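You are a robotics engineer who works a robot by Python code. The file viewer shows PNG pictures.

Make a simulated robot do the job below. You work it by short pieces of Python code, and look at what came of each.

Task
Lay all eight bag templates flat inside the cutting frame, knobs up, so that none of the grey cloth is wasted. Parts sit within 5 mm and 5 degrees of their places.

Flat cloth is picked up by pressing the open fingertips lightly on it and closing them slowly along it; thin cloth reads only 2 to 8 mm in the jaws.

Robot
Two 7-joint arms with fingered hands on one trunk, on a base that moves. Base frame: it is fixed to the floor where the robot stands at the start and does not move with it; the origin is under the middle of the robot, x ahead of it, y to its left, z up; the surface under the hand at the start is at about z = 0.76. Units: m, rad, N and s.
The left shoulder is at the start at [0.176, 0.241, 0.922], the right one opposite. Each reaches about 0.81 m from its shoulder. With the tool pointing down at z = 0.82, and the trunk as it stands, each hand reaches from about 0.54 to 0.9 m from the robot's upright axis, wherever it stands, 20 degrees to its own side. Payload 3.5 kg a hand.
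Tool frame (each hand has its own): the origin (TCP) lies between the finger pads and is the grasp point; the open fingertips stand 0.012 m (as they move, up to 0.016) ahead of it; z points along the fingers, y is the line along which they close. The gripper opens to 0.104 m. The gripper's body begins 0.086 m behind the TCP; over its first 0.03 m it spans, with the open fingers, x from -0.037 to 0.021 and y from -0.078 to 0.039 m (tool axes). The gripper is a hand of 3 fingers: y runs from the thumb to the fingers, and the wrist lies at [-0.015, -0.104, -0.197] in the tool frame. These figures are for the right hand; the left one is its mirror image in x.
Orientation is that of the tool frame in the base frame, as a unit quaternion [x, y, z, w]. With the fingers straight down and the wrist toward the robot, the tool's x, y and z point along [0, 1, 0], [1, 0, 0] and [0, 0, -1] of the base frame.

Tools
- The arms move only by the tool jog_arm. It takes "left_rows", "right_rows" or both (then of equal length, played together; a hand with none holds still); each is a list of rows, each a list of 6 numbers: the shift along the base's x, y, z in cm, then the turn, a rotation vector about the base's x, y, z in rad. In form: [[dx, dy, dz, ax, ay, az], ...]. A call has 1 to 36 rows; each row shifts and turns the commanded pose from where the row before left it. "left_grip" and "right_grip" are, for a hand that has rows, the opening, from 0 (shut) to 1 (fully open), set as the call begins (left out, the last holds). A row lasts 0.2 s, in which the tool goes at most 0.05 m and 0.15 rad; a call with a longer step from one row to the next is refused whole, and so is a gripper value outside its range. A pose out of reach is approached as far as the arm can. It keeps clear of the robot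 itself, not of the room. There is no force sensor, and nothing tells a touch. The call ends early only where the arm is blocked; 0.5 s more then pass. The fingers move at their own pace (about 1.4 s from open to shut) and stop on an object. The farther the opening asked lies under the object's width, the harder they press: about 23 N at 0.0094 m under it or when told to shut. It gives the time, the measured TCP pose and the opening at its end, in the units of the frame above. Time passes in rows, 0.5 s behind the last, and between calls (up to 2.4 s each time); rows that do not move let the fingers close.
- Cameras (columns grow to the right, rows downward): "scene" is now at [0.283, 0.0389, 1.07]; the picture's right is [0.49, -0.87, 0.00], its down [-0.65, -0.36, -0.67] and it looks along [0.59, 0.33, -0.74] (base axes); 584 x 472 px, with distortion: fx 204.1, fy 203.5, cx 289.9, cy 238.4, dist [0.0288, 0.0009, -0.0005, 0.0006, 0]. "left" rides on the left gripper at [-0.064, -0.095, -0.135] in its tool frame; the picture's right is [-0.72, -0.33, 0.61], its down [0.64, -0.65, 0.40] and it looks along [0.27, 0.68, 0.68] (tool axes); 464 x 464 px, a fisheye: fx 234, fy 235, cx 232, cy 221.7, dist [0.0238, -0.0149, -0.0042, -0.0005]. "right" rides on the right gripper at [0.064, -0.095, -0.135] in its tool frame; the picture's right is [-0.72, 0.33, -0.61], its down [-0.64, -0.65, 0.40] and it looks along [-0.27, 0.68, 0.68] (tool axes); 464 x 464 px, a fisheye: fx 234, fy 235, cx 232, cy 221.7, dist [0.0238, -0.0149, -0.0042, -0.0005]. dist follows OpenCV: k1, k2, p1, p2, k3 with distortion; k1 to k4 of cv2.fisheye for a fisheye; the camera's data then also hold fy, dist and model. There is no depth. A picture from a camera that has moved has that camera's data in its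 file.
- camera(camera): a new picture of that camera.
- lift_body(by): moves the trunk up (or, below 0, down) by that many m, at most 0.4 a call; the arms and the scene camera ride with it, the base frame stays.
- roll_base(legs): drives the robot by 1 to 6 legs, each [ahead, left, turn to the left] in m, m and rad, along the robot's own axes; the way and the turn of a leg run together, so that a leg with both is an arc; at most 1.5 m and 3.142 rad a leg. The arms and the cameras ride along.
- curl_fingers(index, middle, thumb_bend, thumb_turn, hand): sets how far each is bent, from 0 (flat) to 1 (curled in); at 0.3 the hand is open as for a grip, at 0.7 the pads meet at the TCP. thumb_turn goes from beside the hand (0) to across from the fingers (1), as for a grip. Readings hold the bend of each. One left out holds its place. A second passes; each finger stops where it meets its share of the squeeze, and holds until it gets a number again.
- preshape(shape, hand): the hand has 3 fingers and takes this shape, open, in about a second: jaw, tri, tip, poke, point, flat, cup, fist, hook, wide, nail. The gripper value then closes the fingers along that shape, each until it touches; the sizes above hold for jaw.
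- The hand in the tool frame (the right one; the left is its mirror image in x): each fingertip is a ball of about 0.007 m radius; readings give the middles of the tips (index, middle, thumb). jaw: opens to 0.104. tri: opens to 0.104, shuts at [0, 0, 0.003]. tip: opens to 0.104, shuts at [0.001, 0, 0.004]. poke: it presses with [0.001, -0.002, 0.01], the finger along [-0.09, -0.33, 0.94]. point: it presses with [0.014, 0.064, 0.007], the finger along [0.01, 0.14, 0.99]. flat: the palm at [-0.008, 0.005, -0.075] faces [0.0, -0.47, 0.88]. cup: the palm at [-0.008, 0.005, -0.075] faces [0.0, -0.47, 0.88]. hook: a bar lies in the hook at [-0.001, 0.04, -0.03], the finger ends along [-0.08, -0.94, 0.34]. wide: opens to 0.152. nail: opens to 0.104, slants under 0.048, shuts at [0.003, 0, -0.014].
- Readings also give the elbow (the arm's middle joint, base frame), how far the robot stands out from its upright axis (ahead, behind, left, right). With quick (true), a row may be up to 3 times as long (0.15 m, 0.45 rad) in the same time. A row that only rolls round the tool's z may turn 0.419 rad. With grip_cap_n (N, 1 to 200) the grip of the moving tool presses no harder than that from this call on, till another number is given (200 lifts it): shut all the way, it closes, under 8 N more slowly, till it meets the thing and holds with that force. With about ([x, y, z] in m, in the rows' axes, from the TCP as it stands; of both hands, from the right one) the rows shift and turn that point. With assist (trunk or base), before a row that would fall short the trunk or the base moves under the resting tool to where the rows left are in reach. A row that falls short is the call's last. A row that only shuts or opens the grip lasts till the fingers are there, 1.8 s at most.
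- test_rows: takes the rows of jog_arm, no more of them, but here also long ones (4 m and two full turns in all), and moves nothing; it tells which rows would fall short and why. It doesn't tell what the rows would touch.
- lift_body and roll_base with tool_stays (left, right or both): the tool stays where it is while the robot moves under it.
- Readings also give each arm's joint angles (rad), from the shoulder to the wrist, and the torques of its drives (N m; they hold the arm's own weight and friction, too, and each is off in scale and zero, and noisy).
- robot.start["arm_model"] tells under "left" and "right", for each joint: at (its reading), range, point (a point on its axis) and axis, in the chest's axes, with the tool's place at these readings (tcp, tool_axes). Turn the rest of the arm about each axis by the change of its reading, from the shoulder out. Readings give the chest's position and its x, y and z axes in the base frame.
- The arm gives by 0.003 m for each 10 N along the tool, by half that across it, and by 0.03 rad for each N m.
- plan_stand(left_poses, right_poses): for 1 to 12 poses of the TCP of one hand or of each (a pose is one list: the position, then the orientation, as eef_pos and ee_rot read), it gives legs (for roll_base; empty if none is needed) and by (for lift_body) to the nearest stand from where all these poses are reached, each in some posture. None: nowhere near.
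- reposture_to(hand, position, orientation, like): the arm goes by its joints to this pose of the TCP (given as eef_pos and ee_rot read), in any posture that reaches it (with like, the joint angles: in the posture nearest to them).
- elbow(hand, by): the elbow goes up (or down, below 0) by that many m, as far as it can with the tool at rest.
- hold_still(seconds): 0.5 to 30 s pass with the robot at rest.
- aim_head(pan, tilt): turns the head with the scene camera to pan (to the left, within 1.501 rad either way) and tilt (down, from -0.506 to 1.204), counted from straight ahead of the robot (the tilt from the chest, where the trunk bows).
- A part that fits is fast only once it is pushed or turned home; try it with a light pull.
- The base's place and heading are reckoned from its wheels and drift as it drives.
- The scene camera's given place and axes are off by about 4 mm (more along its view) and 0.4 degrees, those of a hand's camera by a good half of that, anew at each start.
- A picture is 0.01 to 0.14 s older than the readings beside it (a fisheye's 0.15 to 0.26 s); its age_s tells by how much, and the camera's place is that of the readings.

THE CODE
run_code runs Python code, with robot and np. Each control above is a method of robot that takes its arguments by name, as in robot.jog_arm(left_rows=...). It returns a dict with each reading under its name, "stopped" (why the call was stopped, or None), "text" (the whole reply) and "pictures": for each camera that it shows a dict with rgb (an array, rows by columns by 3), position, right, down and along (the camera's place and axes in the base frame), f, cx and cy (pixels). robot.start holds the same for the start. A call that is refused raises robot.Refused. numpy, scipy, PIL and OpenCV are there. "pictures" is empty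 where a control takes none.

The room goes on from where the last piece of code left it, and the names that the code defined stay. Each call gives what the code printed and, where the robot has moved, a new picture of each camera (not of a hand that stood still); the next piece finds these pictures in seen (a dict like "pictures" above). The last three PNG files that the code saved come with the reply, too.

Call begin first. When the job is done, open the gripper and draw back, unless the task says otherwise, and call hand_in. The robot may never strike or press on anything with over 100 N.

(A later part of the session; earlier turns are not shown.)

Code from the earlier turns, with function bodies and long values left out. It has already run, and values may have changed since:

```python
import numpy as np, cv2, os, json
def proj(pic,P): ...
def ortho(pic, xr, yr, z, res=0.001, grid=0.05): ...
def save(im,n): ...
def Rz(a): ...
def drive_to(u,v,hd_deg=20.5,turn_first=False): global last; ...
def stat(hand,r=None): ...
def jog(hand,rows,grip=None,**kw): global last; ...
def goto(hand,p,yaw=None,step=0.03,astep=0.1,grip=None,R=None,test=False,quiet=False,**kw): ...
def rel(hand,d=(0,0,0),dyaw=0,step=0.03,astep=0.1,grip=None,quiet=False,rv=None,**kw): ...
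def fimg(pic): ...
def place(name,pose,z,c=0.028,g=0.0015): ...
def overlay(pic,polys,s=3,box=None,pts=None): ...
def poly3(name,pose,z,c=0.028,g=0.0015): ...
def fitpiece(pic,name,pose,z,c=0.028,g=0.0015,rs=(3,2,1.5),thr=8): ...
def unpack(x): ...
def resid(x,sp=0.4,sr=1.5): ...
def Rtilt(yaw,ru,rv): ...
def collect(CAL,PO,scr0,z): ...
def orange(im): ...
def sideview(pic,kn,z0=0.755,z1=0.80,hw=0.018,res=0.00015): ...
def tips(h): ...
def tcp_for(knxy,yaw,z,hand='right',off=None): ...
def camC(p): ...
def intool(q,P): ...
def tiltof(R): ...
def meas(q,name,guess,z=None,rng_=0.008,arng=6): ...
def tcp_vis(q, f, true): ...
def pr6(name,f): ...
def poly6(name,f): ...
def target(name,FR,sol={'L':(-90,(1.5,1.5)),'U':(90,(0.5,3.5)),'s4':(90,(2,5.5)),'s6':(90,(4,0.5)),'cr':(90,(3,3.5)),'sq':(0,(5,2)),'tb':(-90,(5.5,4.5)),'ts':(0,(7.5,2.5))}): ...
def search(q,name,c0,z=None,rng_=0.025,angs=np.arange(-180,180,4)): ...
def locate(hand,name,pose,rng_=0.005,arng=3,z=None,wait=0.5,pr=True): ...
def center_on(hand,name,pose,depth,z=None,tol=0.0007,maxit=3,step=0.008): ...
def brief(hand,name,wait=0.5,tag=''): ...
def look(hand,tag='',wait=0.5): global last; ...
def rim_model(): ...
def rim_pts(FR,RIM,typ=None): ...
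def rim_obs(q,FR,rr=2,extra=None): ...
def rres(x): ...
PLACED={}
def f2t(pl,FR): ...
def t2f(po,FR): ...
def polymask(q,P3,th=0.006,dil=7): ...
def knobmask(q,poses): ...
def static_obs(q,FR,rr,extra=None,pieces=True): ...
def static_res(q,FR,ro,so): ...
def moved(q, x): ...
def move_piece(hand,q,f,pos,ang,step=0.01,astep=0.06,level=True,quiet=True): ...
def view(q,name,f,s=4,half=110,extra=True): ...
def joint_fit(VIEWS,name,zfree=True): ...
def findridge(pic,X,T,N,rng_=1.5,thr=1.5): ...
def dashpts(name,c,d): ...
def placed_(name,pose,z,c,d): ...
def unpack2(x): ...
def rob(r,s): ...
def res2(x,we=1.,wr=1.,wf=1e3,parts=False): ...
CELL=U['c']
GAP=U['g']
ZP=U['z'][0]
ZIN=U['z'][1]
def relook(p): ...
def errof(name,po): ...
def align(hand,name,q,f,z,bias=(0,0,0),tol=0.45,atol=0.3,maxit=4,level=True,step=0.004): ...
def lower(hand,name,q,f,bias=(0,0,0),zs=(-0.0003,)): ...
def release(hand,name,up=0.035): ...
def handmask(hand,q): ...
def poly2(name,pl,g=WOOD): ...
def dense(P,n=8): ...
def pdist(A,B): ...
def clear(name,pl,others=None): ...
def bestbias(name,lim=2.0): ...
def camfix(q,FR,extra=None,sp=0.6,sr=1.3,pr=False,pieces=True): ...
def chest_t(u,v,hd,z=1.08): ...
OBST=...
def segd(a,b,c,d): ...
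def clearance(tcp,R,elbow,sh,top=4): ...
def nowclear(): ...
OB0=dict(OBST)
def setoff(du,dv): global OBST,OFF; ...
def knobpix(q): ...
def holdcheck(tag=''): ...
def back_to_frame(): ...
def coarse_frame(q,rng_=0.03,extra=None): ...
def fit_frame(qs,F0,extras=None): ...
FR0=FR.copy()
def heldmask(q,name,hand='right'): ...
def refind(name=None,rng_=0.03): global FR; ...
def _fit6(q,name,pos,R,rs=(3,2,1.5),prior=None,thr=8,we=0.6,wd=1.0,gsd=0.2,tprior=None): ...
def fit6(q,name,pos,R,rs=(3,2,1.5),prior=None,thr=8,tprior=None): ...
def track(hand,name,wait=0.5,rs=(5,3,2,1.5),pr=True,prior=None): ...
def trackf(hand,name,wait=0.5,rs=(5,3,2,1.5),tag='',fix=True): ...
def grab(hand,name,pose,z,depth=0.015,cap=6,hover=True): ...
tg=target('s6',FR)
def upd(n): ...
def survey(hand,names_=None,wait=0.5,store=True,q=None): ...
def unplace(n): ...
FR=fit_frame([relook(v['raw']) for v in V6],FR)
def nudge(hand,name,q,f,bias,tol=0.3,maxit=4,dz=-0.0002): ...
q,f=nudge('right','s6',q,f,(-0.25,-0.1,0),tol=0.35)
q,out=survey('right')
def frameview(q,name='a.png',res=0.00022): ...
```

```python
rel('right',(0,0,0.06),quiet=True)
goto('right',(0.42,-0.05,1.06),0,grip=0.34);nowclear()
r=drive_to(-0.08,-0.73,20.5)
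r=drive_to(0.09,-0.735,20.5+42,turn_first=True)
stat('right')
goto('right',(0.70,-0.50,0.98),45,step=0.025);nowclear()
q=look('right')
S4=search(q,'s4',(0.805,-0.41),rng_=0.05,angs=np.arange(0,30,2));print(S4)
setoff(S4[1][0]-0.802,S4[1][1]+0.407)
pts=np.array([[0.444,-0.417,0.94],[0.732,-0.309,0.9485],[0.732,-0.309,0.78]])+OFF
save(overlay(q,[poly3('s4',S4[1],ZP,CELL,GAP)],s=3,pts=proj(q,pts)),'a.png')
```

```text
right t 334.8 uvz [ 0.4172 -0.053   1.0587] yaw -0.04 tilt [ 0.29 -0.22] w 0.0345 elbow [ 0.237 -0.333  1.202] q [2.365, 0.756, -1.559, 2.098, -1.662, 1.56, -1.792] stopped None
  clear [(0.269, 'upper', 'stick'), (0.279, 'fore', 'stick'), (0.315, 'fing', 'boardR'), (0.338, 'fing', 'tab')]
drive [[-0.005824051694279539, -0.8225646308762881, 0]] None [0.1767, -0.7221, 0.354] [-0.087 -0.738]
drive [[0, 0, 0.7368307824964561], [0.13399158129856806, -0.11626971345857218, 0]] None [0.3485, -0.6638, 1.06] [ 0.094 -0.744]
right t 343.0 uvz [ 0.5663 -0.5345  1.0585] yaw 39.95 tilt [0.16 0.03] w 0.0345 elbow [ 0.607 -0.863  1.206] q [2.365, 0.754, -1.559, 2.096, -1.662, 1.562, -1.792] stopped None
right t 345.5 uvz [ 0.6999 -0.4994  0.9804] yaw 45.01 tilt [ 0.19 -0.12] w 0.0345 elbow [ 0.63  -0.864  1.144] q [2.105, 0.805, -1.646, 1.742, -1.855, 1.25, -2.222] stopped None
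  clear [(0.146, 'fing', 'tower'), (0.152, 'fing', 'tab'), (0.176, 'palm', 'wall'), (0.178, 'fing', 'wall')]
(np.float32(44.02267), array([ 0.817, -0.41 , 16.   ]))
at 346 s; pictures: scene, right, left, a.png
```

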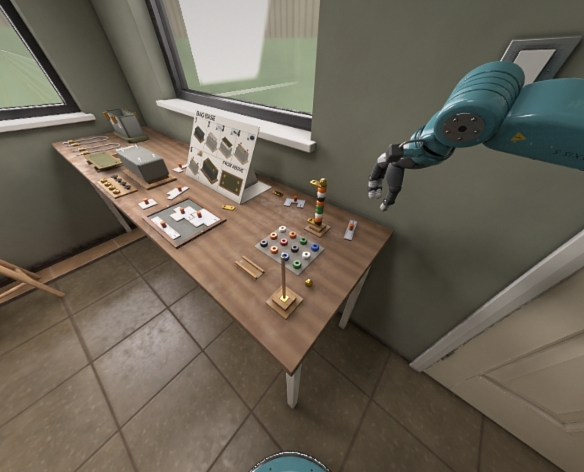

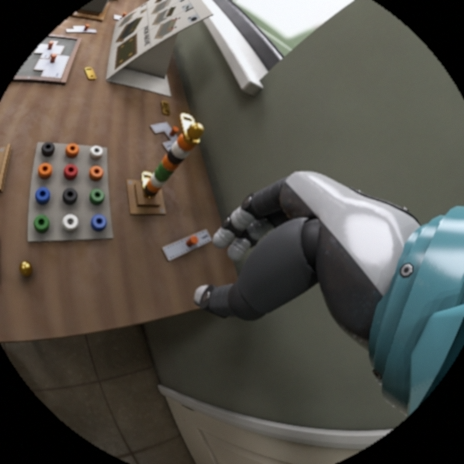

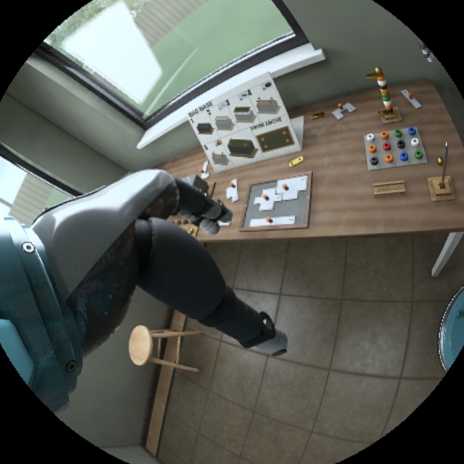

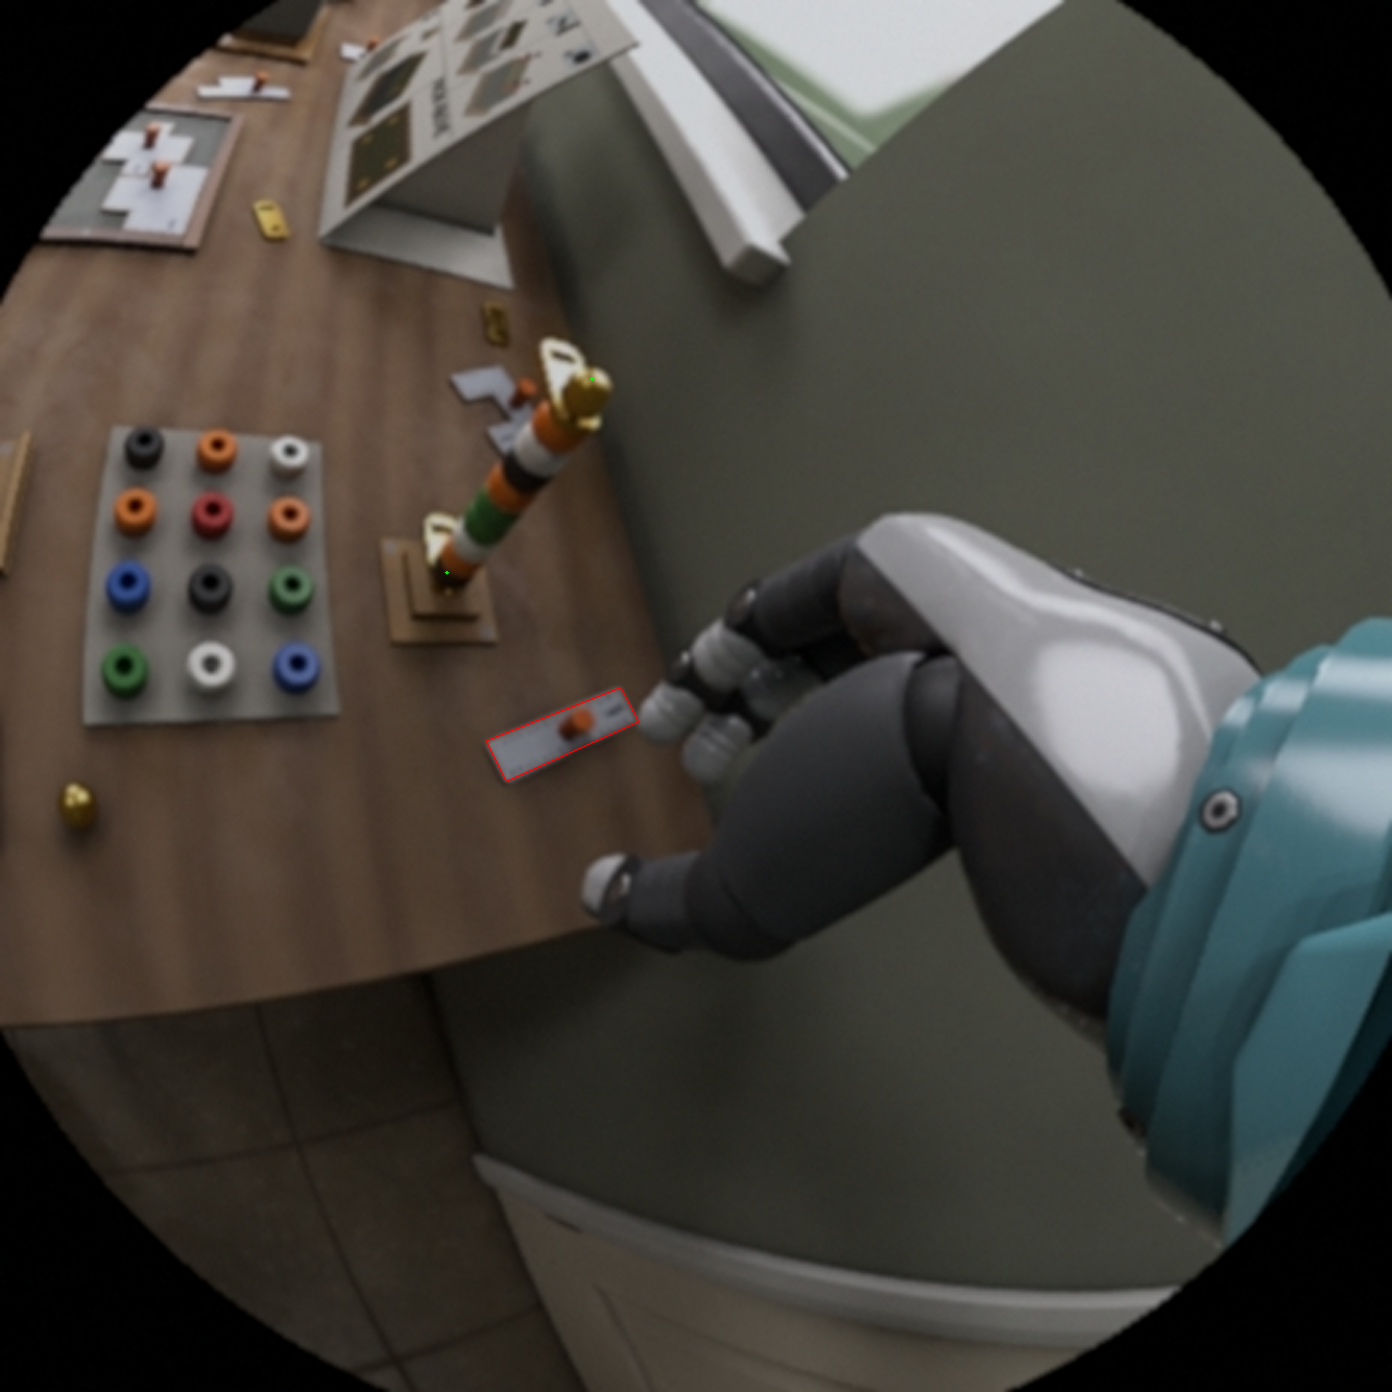

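```python
goto('right',(0.76,-0.48,0.84),45,step=0.02);nowclear()
t=goto('right',(S4[1][0],S4[1][1],0.78),45,step=0.02,test=True)
if 'every row' in t['text']:
    goto('right',(S4[1][0],S4[1][1],0.812),45,step=0.015);nowclear()
```

```text
right t 348.0 uvz [ 0.7592 -0.4821  0.8361] yaw 45.01 tilt [-0.23  0.28] w 0.0345 elbow [ 0.636 -0.836  1.078] q [1.834, 0.73, -1.749, 1.48, -2.021, 0.934, -2.279] stopped None
  clear [(0.112, 'fing', 'tower'), (0.116, 'palm', 'wall'), (0.118, 'palm', 'tower'), (0.119, 'fing', 'wall')]
every row is in reach
right fingertips at the last pose, as now bent (base frame): [[0.91, -0.071, 0.78], [0.927, -0.077, 0.78], [0.898, -0.119, 0.781]]
right t 349.9 uvz [ 0.8152 -0.4082  0.8124] yaw 45.01 tilt [0.06 0.1 ] w 0.0345 elbow [ 0.607 -0.728  1.053] q [1.726, 0.363, -1.674, 0.777, -1.806, 0.815, -2.681] stopped None
  clear [(0.061, 'palm', 'wall'), (0.063, 'fing', 'wall'), (0.074, 'palm', 'tower'), (0.078, 'fing', 'tower')]
at 350 s; pictures: scene, right
```

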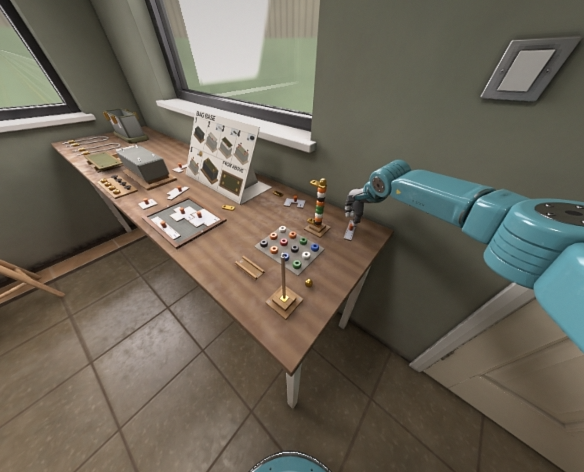

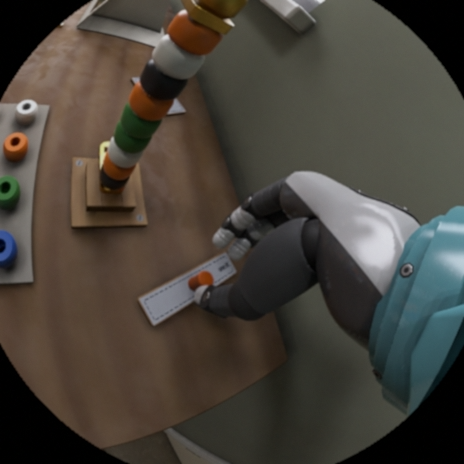

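```python
q,f=grab('right','s4',S4[1],ZP)
rel('right',(0,0,0.003),step=0.002,quiet=True)
for k in range(3):q,f=brief('right','s4',1.0,'up')
print(knobpix(q))
save(view(q,'s4',f,4,110),'a.png')
```

```text
s4 pos [ 0.818  -0.4112  0.7655] ang 16.90 tilt [-0.03  0.06] rms 0.15 frac 0.74 sd [0.19 0.04 0.45 0.17 0.16 0.05] in tool [-4.85 -1.27 47.35]
   tcp [ 0.8153 -0.407   0.8129] yaw 45.16 tilt [ 0.19 -0.11]
s4 pos [ 0.8179 -0.4103  0.7661] ang 16.90 tilt [-0.03  0.05] rms 0.14 frac 0.68 sd [0.18 0.05 0.43 0.17 0.16 0.06] in tool [ 2.03 -0.67 33.61]
   tcp [ 0.8198 -0.4114  0.7997] yaw 45.14 tilt [ 0.12 -0.08]
s4 pos [ 0.818  -0.4104  0.7662] ang 16.93 tilt [-0.03  0.06] rms 0.15 frac 0.67 sd [0.18 0.05 0.43 0.17 0.16 0.06] in tool [ 1.85 -0.62 33.65]
   tcp [ 0.8197 -0.4113  0.7998] yaw 45.16 tilt [ 0.11 -0.08]
s4 pos [ 0.8178 -0.4123  0.7658] ang 16.76 tilt [-0.03  0.05] rms 0.25 frac 0.51 sd [0.2  0.1  0.47 0.17 0.16 0.15] in tool [ 0.9  -1.51 15.56]
   tcp [ 0.8195 -0.4119  0.7814] yaw 45.04 tilt [ 0.13 -0.05]
s4 pos [ 0.817  -0.4108  0.7659] ang 17.01 tilt [-0.03  0.05] rms 0.26 frac 0.50 sd [0.21 0.1  0.48 0.17 0.16 0.15] in tool [-0.03  0.58 16.  ]
   tcp [ 0.8166 -0.4112  0.7819] yaw 45.18 tilt [ 0.15 -0.05]
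s4 pos [ 0.817  -0.4111  0.766 ] ang 16.99 tilt [-0.03  0.06] rms 0.27 frac 0.50 sd [0.22 0.1  0.51 0.17 0.16 0.16] in tool [ 0.01  0.67 15.17]
   tcp [ 0.8165 -0.4117  0.7812] yaw 45.03 tilt [0.14 0.03]
closed t 359.5 pos [ 0.816  -0.4102  0.7668] ang 17.43 tilt [-1.5  2.6] tool [ 1.3  0.6 14.5] slip [ 2.8  0.8 -0.4] fr 0.45 rms 0.32 w 0.0071 [[9.6, 12.3], [-7.9, 10.3], [0.6, -9.7]]
up t 361.1 pos [ 0.8167 -0.4109  0.768 ] ang 18.00 tilt [-1.8  3.2] tool [ 1.4  0.6 14.3] slip [ 0.6  0.2 -0.4] fr 0.45 rms 0.26 w 0.0072 [[9.6, 12.3], [-7.9, 10.3], [0.6, -9.7]]
up t 362.1 pos [ 0.8167 -0.4108  0.7681] ang 18.01 tilt [-1.6  3.2] tool [ 1.4  0.6 14.3] slip [-0.   0.1 -0. ] fr 0.45 rms 0.27 w 0.0072 [[9.6, 12.3], [-7.9, 10.3], [0.6, -9.7]]
up t 363.1 pos [ 0.8167 -0.4108  0.768 ] ang 17.98 tilt [-1.6  3.2] tool [ 1.4  0.6 14.3] slip [-0. -0.  0.] fr 0.45 rms 0.26 w 0.0072 [[9.6, 12.3], [-7.9, 10.3], [0.6, -9.7]]
(244, np.float64(220.3), np.float64(260.9))
at 363 s; pictures: scene, right, a.png
```

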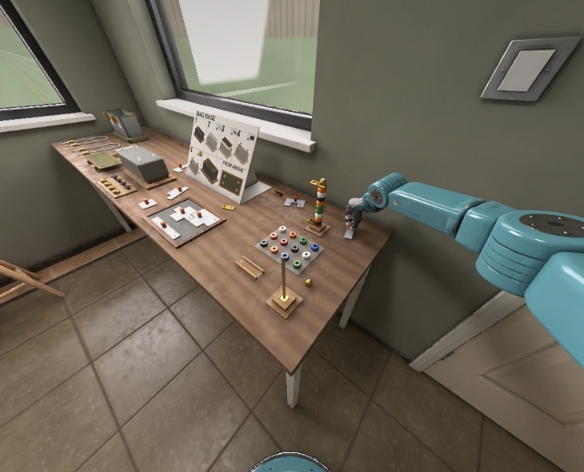

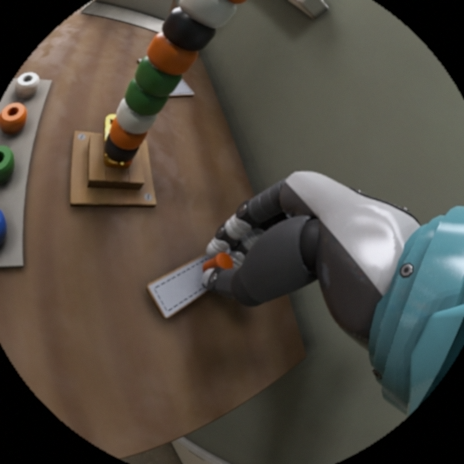

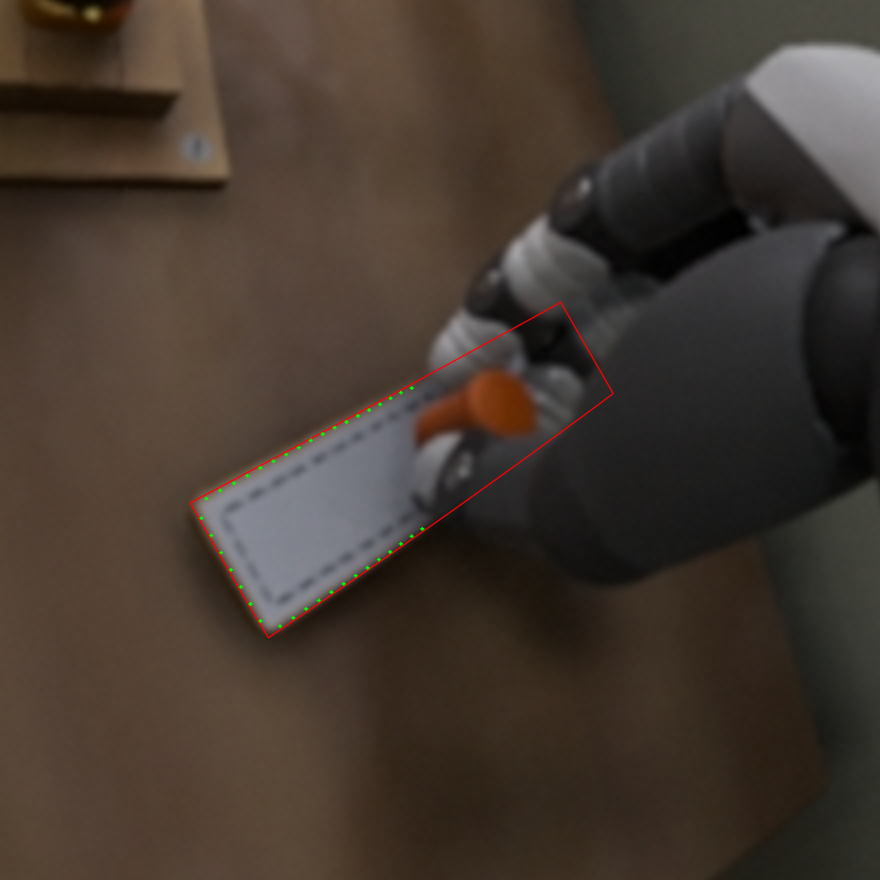

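```python
rel('right',(0,0,0.006),step=0.003,quiet=True);q,f=brief('right','s4',1.5,'up')
rel('right',(-0.07,-0.06,0.002),step=0.015,quiet=True);q,f=brief('right','s4',1.5,'low move')
rel('right',(-0.03,0,0),step=0.015,quiet=True);q,f=brief('right','s4',1.0,'low move')
assert f['frac']>0.3 and np.abs(f['pt'][:2]).max()<0.0025
goto('right',(0.69,-0.47,0.93),45,step=0.015,quiet=True);holdcheck('high')
goto('right',(0.60,-0.46,1.03),45,step=0.015);nowclear();holdcheck('top')
back_to_frame();stat('right')
```

```text
up t 365.3 pos [ 0.8176 -0.4115  0.7749] ang 18.38 tilt [-1.   2.1] tool [ 1.2  0.3 14.7] slip [-1.1 -0.3 -0.4] fr 0.45 rms 0.27 w 0.0058 [[9.2, 11.0], [-7.9, 10.3], [0.0, -10.3]]
low move t 368.7 pos [ 0.7459 -0.4708  0.7783] ang 18.35 tilt [-1.1  2. ] tool [ 1.2  0.3 14.7] slip [-0.  -0.1 -0.1] fr 0.45 rms 0.27 w 0.0058 [[9.2, 11.0], [-7.9, 10.3], [0.0, -10.3]]
low move t 370.5 pos [ 0.7169 -0.4716  0.7765] ang 18.41 tilt [-1.1  2.1] tool [ 1.2  0.3 14.7] slip [0.  0.1 0. ] fr 0.45 rms 0.27 w 0.0058 [[9.2, 11.0], [-7.9, 10.3], [0.0, -10.3]]
high knob px (198, np.float64(218.9), np.float64(261.4)) w 0.0058 [[9.2, 11.0], [-7.9, 10.3], [0.0, -10.3]]
right t 375.7 uvz [ 0.6002 -0.4612  1.03  ] yaw 45.13 tilt [-0.31 -0.48] w 0.0059 elbow [ 0.616 -0.807  1.186] q [2.217, 0.604, -1.587, 1.838, -1.794, 1.435, -1.967] stopped None
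  clear [(0.139, 'thumb', 'stick'), (0.154, 'fing', 'stick'), (0.163, 'fing', 'tower'), (0.171, 'fing', 'tab')]
top knob px (244, np.float64(218.7), np.float64(261.6)) w 0.0059 [[8.5, 12.1], [-7.9, 10.3], [0.0, -10.3]]
drive [[-0.009933945129140833, 0.16594130150657124, 0]] None [0.1977, -0.5827, 1.062] [-0.019 -0.615]
 knob px (237, np.float64(219.2), np.float64(261.7)) w 0.0059 [[8.5, 12.1], [-7.9, 10.3], [0.0, -10.3]]
drive [[0.18031900350263902, 0.2597061321888541, 0]] None [0.0508, -0.3069, 1.072] [-0.06  -0.305]
 knob px (230, np.float64(218.8), np.float64(261.5)) w 0.0059 [[8.5, 12.1], [-7.9, 10.3], [0.0, -10.3]]
drive [[0.010663998489129042, -0.0028779298810627974, 0], [0, 0, -0.7142075033411626]] None [0.0588, -0.2949, 0.381] [-0.048 -0.297]
 knob px (276, np.float64(218.5), np.float64(261.8)) w 0.0067 [[8.5, 12.1], [-7.9, 10.3], [-0.1, -10.0]]
drive [[-0.01789554649431908, 0.3824287447067569, 0], [0, 0, -0.02320750334116245]] None [-0.0994, 0.0504, 0.367] [-0.075  0.082]
 knob px (288, np.float64(219.1), np.float64(261.5)) w 0.0061 [[8.5, 12.1], [-9.1, 9.6], [-0.1, -10.0]]
right t 388.0 uvz [ 0.4911 -0.0274  1.0301] yaw 4.98 tilt [-0.41 -0.03] w 0.0061 elbow [ 0.279 -0.304  1.187] q [2.217, 0.606, -1.587, 1.836, -1.792, 1.435, -1.967] stopped None
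at 388 s; pictures: scene, right, left
```

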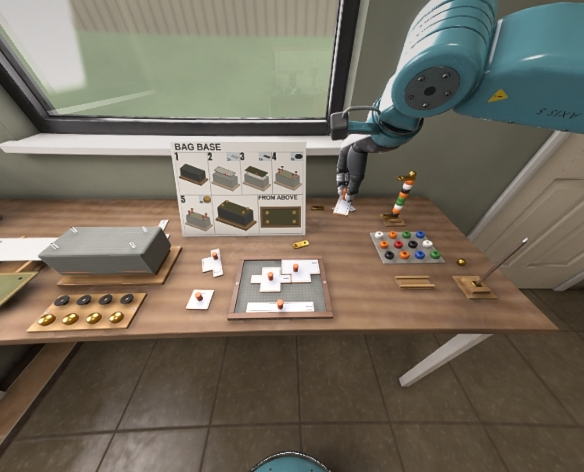

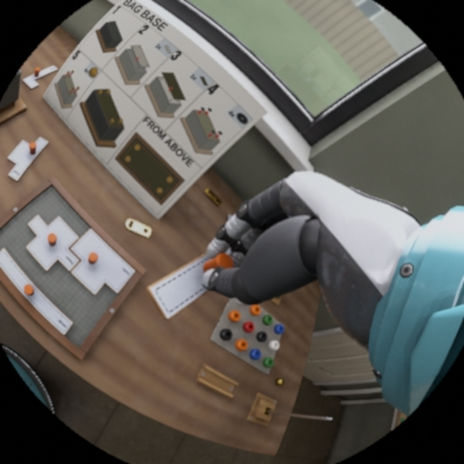

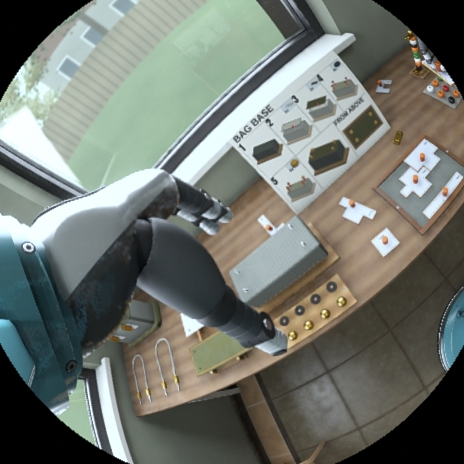

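```python
def coarse_frame(q,rng_=0.03,extra=None,arng=4):
    B=fimg(q)[...,2];best=None
    d=np.arange(-rng_,rng_+1e-9,0.0015);D=np.stack(np.meshgrid(d,d,[0.],indexing='ij'),-1).reshape(-1,1,3)
    for da in np.arange(-arng,arng+.1,0.5):
        F_=FR+[0,0,da];Xs=[];Ns=[]
        for n,v in PLACED.items():
            X,T,N=place(n,f2t(v,F_),ZIN,CELL,GAP);Xs.append(X[::2]);Ns.append(N[::2])
        X=np.vstack(Xs);N=np.vstack(Ns)
        a=proj(q,X-N*0.0018+D).astype(np.float32);b=proj(q,X+N*0.0012+D).astype(np.float32)
        df=cv2.remap(B,a[...,0],a[...,1],cv2.INTER_LINEAR)-cv2.remap(B,b[...,0],b[...,1],cv2.INTER_LINEAR)
        sc=np.clip(df,-20,70).mean(1);k=np.argmax(sc)
        if best is None or sc[k]>best[0]:best=(sc[k],F_+[D[k,0,0],D[k,0,1],0])
    return best
def setoff_frame():
    global OBST,OFF
    R=Rz(np.radians(FR[2]-FR0[2]));T=lambda p:tuple(R@(np.array(p)-[FR0[0],FR0[1],0])+[FR[0],FR[1],0])
    OBST={k:(T(a),T(b),r) for k,(a,b,r) in OB0.items()}
def old2new(po):
    return f2t(t2f(po,FR0),FR)
goto('right',(0.47,0.0,0.90),0,step=0.02,quiet=True);holdcheck()
q=refind('s4',0.04);setoff_frame()
save(overlay(q,[poly3(n,f2t(v,FR),ZIN,CELL,GAP) for n,v in PLACED.items()],s=2),'a.png')
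q,f=trackf('right','s4')
stg=f2t([0.02,-0.21,-90],FR)
move_piece('right',q,f,[stg[0],stg[1],0.80],stg[2],step=0.015,quiet=False);nowclear()
q,f=brief('right','s4')
move_piece('right',q,f,[stg[0],stg[1],ZP+0.004],stg[2],step=0.006)
q,f=brief('right','s4')
save(view(q,'s4',f,3,200),'b.png')
```

```text
knob px (287, np.float64(219.2), np.float64(261.5)) w 0.006 [[8.5, 12.1], [-9.1, 9.6], [-0.1, -10.0]]
coarse 63.17252 [0.4579 0.1114 1.8127]
frame [0.4584 0.1115 1.5625] cam dz -0.69 rms 0.36 220
 t 392.0 err [ -58.68 -166.83   62.75] z 117.8 tilt [1.1 3.2] tool [ 1.1  1.  14.5] slip [ 0.7  0.3 -0.9] fr 0.26 d30 rms 0.41 0.05 sd [0.34 0.17 0.56] yaw 0.1 ('fix', [0.1, -0.1, -0.5, 0.0, 0.6, -0.0], 93, 1)
right t 396.3 uvz [ 0.4793 -0.0985  0.8126] yaw -62.81 tilt [-3.52 -0.67] w 0.006 elbow [ 0.322 -0.245  1.097] q [1.897, 0.398, -1.93, 1.724, -1.991, 1.785, -0.707] stopped None
  clear [(0.187, 'upper', 'stick'), (0.197, 'fore', 'stick'), (0.204, 'cam', 'boardR'), (0.212, 'thumb', 'boardR')]
 t 396.8 pos [ 0.4818 -0.0992  0.7981] ang -88.44 tilt [-0.4 -0. ] tool [ 1.1  1.  14.6] slip [-0.  0. -0.] fr 0.43 rms 0.42 w 0.006 [[8.5, 12.1], [-9.1, 9.6], [-0.1, -10.0]]
 t 398.6 pos [ 0.4839 -0.0992  0.7717] ang -88.47 tilt [-0.1  0.1] tool [ 1.   1.  14.6] slip [-0.1 -0.1 -0. ] fr 0.45 rms 0.37 w 0.006 [[8.5, 12.1], [-9.1, 9.6], [-0.1, -10.0]]
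at 399 s; pictures: scene, right, a.png, b.png
```

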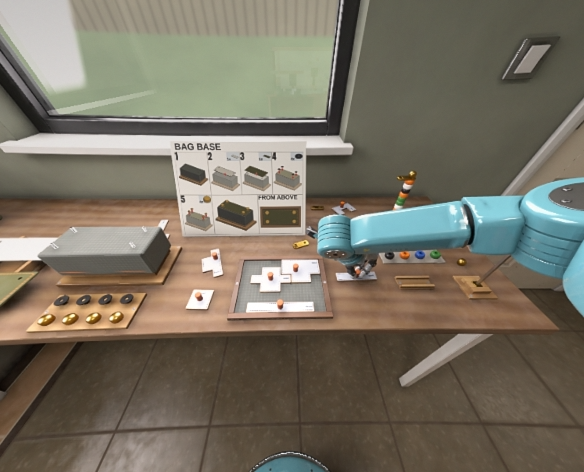

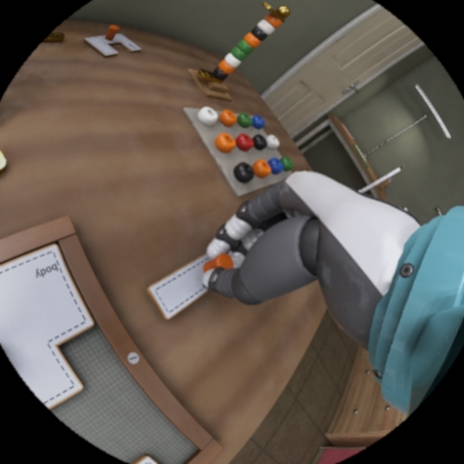

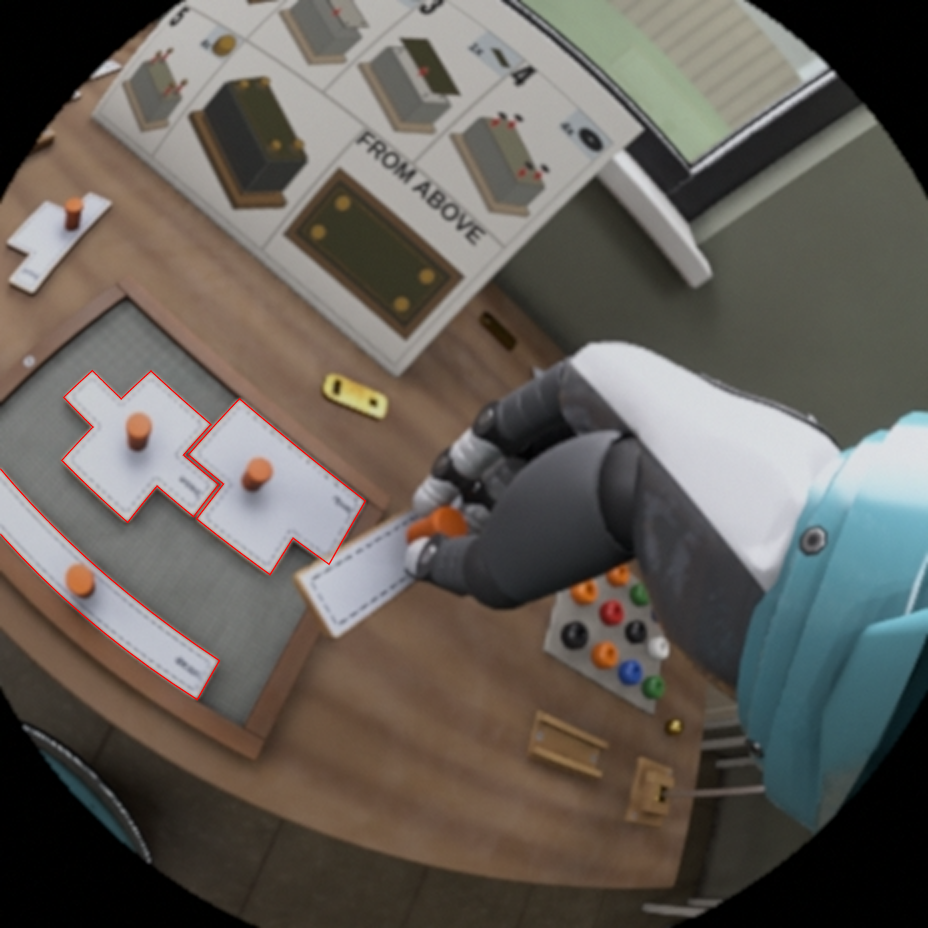

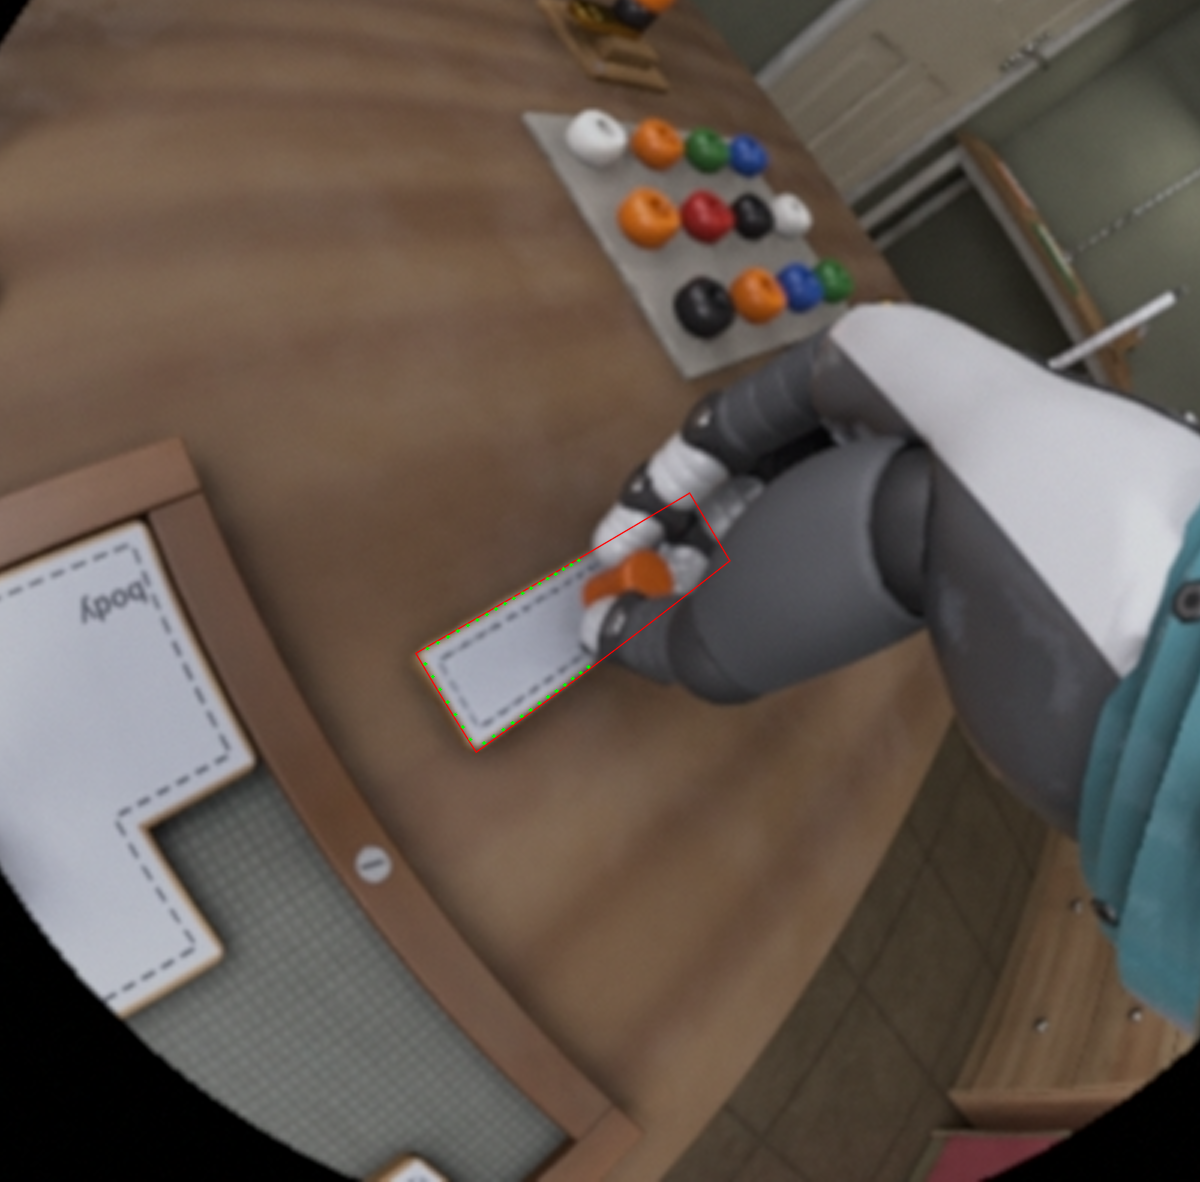

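```python
def setdown(name,q,f,z=None):
    z=ZP if z is None else z
    for k in range(3):
        dz=z+0.0004-f['pos'][2]
        if dz>-0.0007:break
        rel('right',(0,0,dz),step=0.002,quiet=True);z0=f['pos'][2];q,f=brief('right',name,0.5,'down')
        if f['pos'][2]-z0>dz*0.5:break
    jog('right',[[0]*6]*3,grip=0.3)
    po=np.r_[f['pos'][:2],f['ang']]
    rel('right',(0,0,0.04),step=0.008,quiet=True)
    q,f=locate('right',name,po);return f['pose']
po=setdown('s4',q,f)
goto('right',(po[0],po[1],0.82),38,grip=0.34);nowclear()
q,out=survey('right')
q,f=grab('right','s4',po,ZP)
rel('right',(0,0,0.004),step=0.002,quiet=True)
for k in range(3):q,f=brief('right','s4',1.0,'up')
save(view(q,'s4',f,4,110),'a.png')
```

```text
down t 400.3 pos [ 0.4852 -0.0968  0.7639] ang -88.60 tilt [3.4 1.1] tool [ 1.2  0.6 13.8] slip [3.6 0.5 0.1] fr 0.45 rms 0.35 w 0.0062 [[8.5, 12.1], [-9.4, 9.0], [-0.1, -10.0]]
s4 pos [ 0.4855 -0.0975  0.7654] ang -88.66 tilt [0.09 0.01] rms 0.22 frac 0.81 sd [0.04 0.2  0.44 0.16 0.17 0.05] in tool [ 1.51 -0.86 48.86]
   tcp [ 0.484  -0.0963  0.8142] yaw -62.78 tilt [-3.11 -0.67]
right t 408.5 uvz [ 0.4862 -0.0993  0.822 ] yaw 38.07 tilt [-0.16 -0.02] w 0.034 elbow [ 0.244 -0.369  1.128] q [2.105, 0.86, -2.164, 1.894, -1.847, 0.569, -2.606] stopped None
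  clear [(0.161, 'fore', 'stick'), (0.183, 'fing', 'boardR'), (0.189, 'wrist', 'stick'), (0.215, 'upper', 'stick')]
   s6 err [-0.47  0.57 -0.35] z -0.0 frac 0.94 dashes 50 rms 0.13 0.10 sd [0.17 0.52 0.11] mean [-0.66  0.26 -0.27]
   fix [-0.5  1.3  0.3  1.2  0.6  1.7] 85 2
s4 pos [ 0.4847 -0.1001  0.7642] ang -88.70 tilt [-0.01  0.13] rms 0.15 frac 0.81 sd [0.17 0.1  0.29 0.16 0.15 0.11] in tool [ 0.22 -1.31 57.27]
   tcp [ 0.4858 -0.0992  0.8215] yaw 38.00 tilt [-0.23 -0.06]
s4 pos [ 0.485  -0.0991  0.7653] ang -88.62 tilt [-0.    0.11] rms 0.18 frac 0.68 sd [0.19 0.11 0.29 0.16 0.15 0.13] in tool [-0.29  0.6  31.7 ]
   tcp [ 0.4843 -0.0991  0.797 ] yaw 38.10 tilt [-0.26 -0.02]
s4 pos [ 0.485  -0.0991  0.7653] ang -88.60 tilt [0.   0.11] rms 0.18 frac 0.69 sd [0.19 0.11 0.29 0.16 0.15 0.13] in tool [-0.28  0.57 31.83]
   tcp [ 0.4843 -0.0991  0.7971] yaw 38.10 tilt [-0.26 -0.03]
s4 pos [ 0.4842 -0.1006  0.7653] ang -88.71 tilt [-0.02  0.06] rms 0.29 frac 0.58 sd [0.15 0.09 0.21 0.16 0.15 0.14] in tool [-0.5  -0.81 14.98]
   tcp [ 0.4845 -0.0996  0.7803] yaw 38.00 tilt [-0.27 -0.01]
s4 pos [ 0.4843 -0.1006  0.765 ] ang -88.63 tilt [-0.03  0.09] rms 0.31 frac 0.60 sd [0.15 0.09 0.2  0.16 0.15 0.14] in tool [ 1.12  0.25 14.87]
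   tcp [ 0.4848 -0.1016  0.7799] yaw 38.07 tilt [-0.25 -0.07]
s4 pos [ 0.4856 -0.0987  0.7658] ang -88.65 tilt [-0.    0.02] rms 0.30 frac 0.64 sd [0.15 0.09 0.21 0.16 0.15 0.13] in tool [ 1.   -0.99 14.99]
   tcp [ 0.4869 -0.0989  0.7808] yaw 38.03 tilt [-0.19 -0.06]
closed t 418.4 pos [ 0.4866 -0.0974  0.7663] ang -88.90 tilt [-0.5  0.7] tool [ 1.5  0.7 14.5] slip [ 0.8 -0.   0.3] fr 0.74 rms 0.31 w 0.005 [[9.1, 10.9], [-8.8, 7.6], [-0.6, -10.8]]
up t 420.1 pos [ 0.4852 -0.0989  0.7697] ang -86.94 tilt [-1.5  2.6] tool [ 1.3  0.4 14.3] slip [ 2.1  0.4 -1.9] fr 0.70 rms 0.31 w 0.0064 [[9.1, 10.9], [-8.8, 7.6], [-0.6, -10.8]]
up t 421.1 pos [ 0.4852 -0.0989  0.7699] ang -86.91 tilt [-1.5  2.5] tool [ 1.3  0.4 14.2] slip [-0.  0. -0.] fr 0.68 rms 0.30 w 0.0064 [[9.1, 10.9], [-8.8, 7.6], [-0.6, -10.8]]
up t 422.1 pos [ 0.4853 -0.0991  0.7697] ang -87.88 tilt [-1.5  1.9] tool [ 1.   0.3 14.3] slip [-0.5 -0.5  1. ] fr 0.71 rms 0.30 w 0.0066 [[7.9, 11.3], [-8.8, 7.6], [-0.6, -10.8]]
at 422 s; pictures: scene, right, a.png
```

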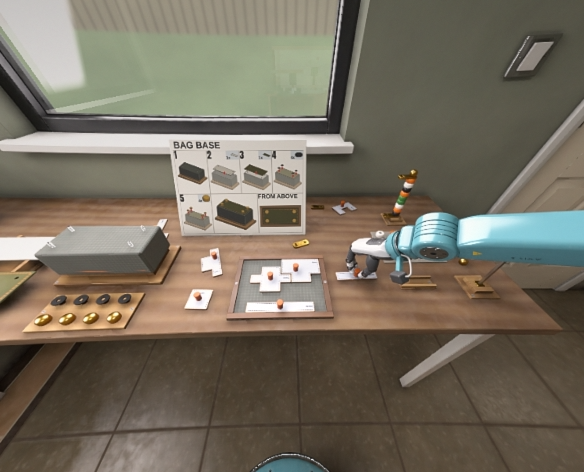

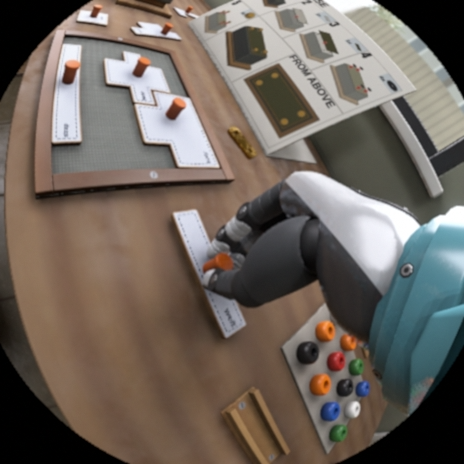

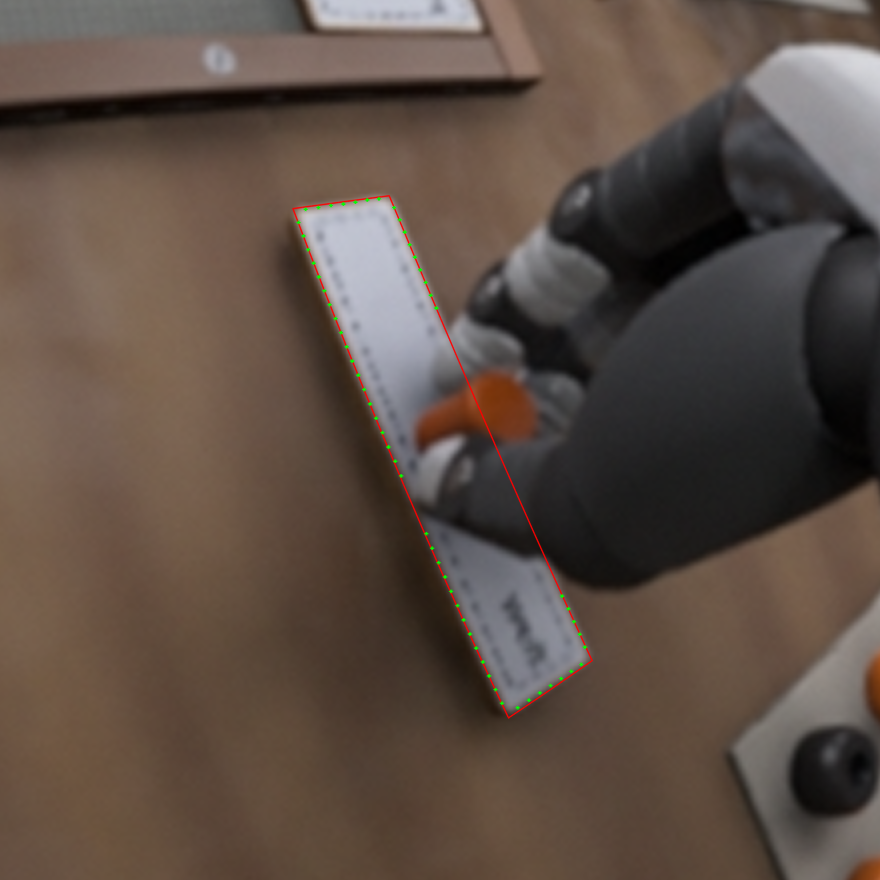

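```python
move_piece('right',q,f,[*f['pos'][:2],0.805],f['ang'],step=0.006)
q,f=brief('right','s4')
mid=f2t([0.06,-0.03,-90],FR)
move_piece('right',q,f,[*mid[:2],0.805],mid[2],step=0.015);q,f=brief('right','s4');Q1=q;E1=heldmask(q,'s4')
tg=target('s4',FR)
move_piece('right',q,f,[*tg[:2],0.803],mid[2],step=0.015,quiet=False);q,f=brief('right','s4');Q2=q;E2=heldmask(q,'s4');nowclear()
FR=fit_frame([Q1,Q2],FR,[E1,E2])
bb,cl=bestbias('s4');print(bb,cl)
q,f=trackf('right','s4',wait=0)
q,f=align('right','s4',q,f,ZIN+0.0075,bias=bb,tol=0.5)
save(view(q,'s4',f,3,200),'a.png')
```

```text
t 424.3 pos [ 0.484  -0.0979  0.8048] ang -87.86 tilt [-0.1  0.4] tool [ 1.   0.4 14.4] slip [ 0.   0.1 -0.1] fr 0.68 rms 0.24 w 0.0066 [[7.9, 11.3], [-8.8, 7.6], [-0.6, -10.8]]
 t 427.7 pos [0.5184 0.0831 0.8031] ang -84.62 tilt [1.6 0.3] tool [ 1.4  0.1 14.6] slip [-0.5  1.8 -3.5] fr 0.70 rms 0.31 w 0.0056 [[9.0, 11.0], [-8.8, 7.6], [-0.6, -10.8]]
right t 429.4 uvz [0.5289 0.169  0.8196] yaw 33.86 tilt [-0.   -2.77] w 0.0052 elbow [ 0.338 -0.148  1.094] q [1.929, 0.063, -1.93, 1.386, -2.021, 0.803, -2.119] stopped None
 t 429.9 pos [0.5274 0.1707 0.8036] ang -91.08 tilt [ 0.5 -0.9] tool [ 1.7  0.3 14.7] slip [-0.5 -0.5  2.7] fr 0.71 rms 0.31 w 0.0052 [[9.0, 11.0], [-8.8, 7.6], [-0.6, -10.8]]
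  clear [(0.164, 'fing', 'boardR'), (0.179, 'thumb', 'boardR'), (0.184, 'palm', 'boardR'), (0.202, 'wrist', 'boardR')]
frame [0.4582 0.1101 1.4327] cam dz 0.24 rms 0.26 551
[ 0.   -0.25  0.  ] {'wu': 1.5, 'wv': 1.45, 'cr': 1.56, 'tb': 1.22}
 t 429.9 err [ 0.49  2.71 -2.51] z 35.1 tilt [ 0.4 -0.9] tool [ 1.7  0.3 14.7] slip [-0.  -0.1  0. ] fr 0.70 d44 rms 0.31 0.06 sd [0.19 0.23 0.23] yaw 33.9 ('fix', [-0.1, 0.0, 0.0, -0.3, -0.1, 0.3], 22, 1)
al t 432.2 err [-0.72 -2.15 -0.31] z 7.2 tilt [-0.3  0.1] tool [ 1.7  0.3 14.6] slip [0.1 0.  0. ] fr 0.65 d44 rms 0.19 0.06 sd [0.18 0.23 0.22] yaw 36.1 ('fix', [-1.1, -0.2, 0.3, 0.0, 1.5, -0.4], 42, 1)
al t 433.4 err [-0.25  0.09 -0.03] z 8.0 tilt [-0.3  0.2] tool [ 1.7  0.3 14.7] slip [-0.  -0.1  0.1] fr 0.67 d43 rms 0.25 0.06 sd [0.19 0.23 0.24] yaw 36.5 ('fix', [-1.1, 0.0, 0.1, -0.0, 1.2, -0.3], 45, 1)
at 433 s; pictures: scene, right, a.png
```

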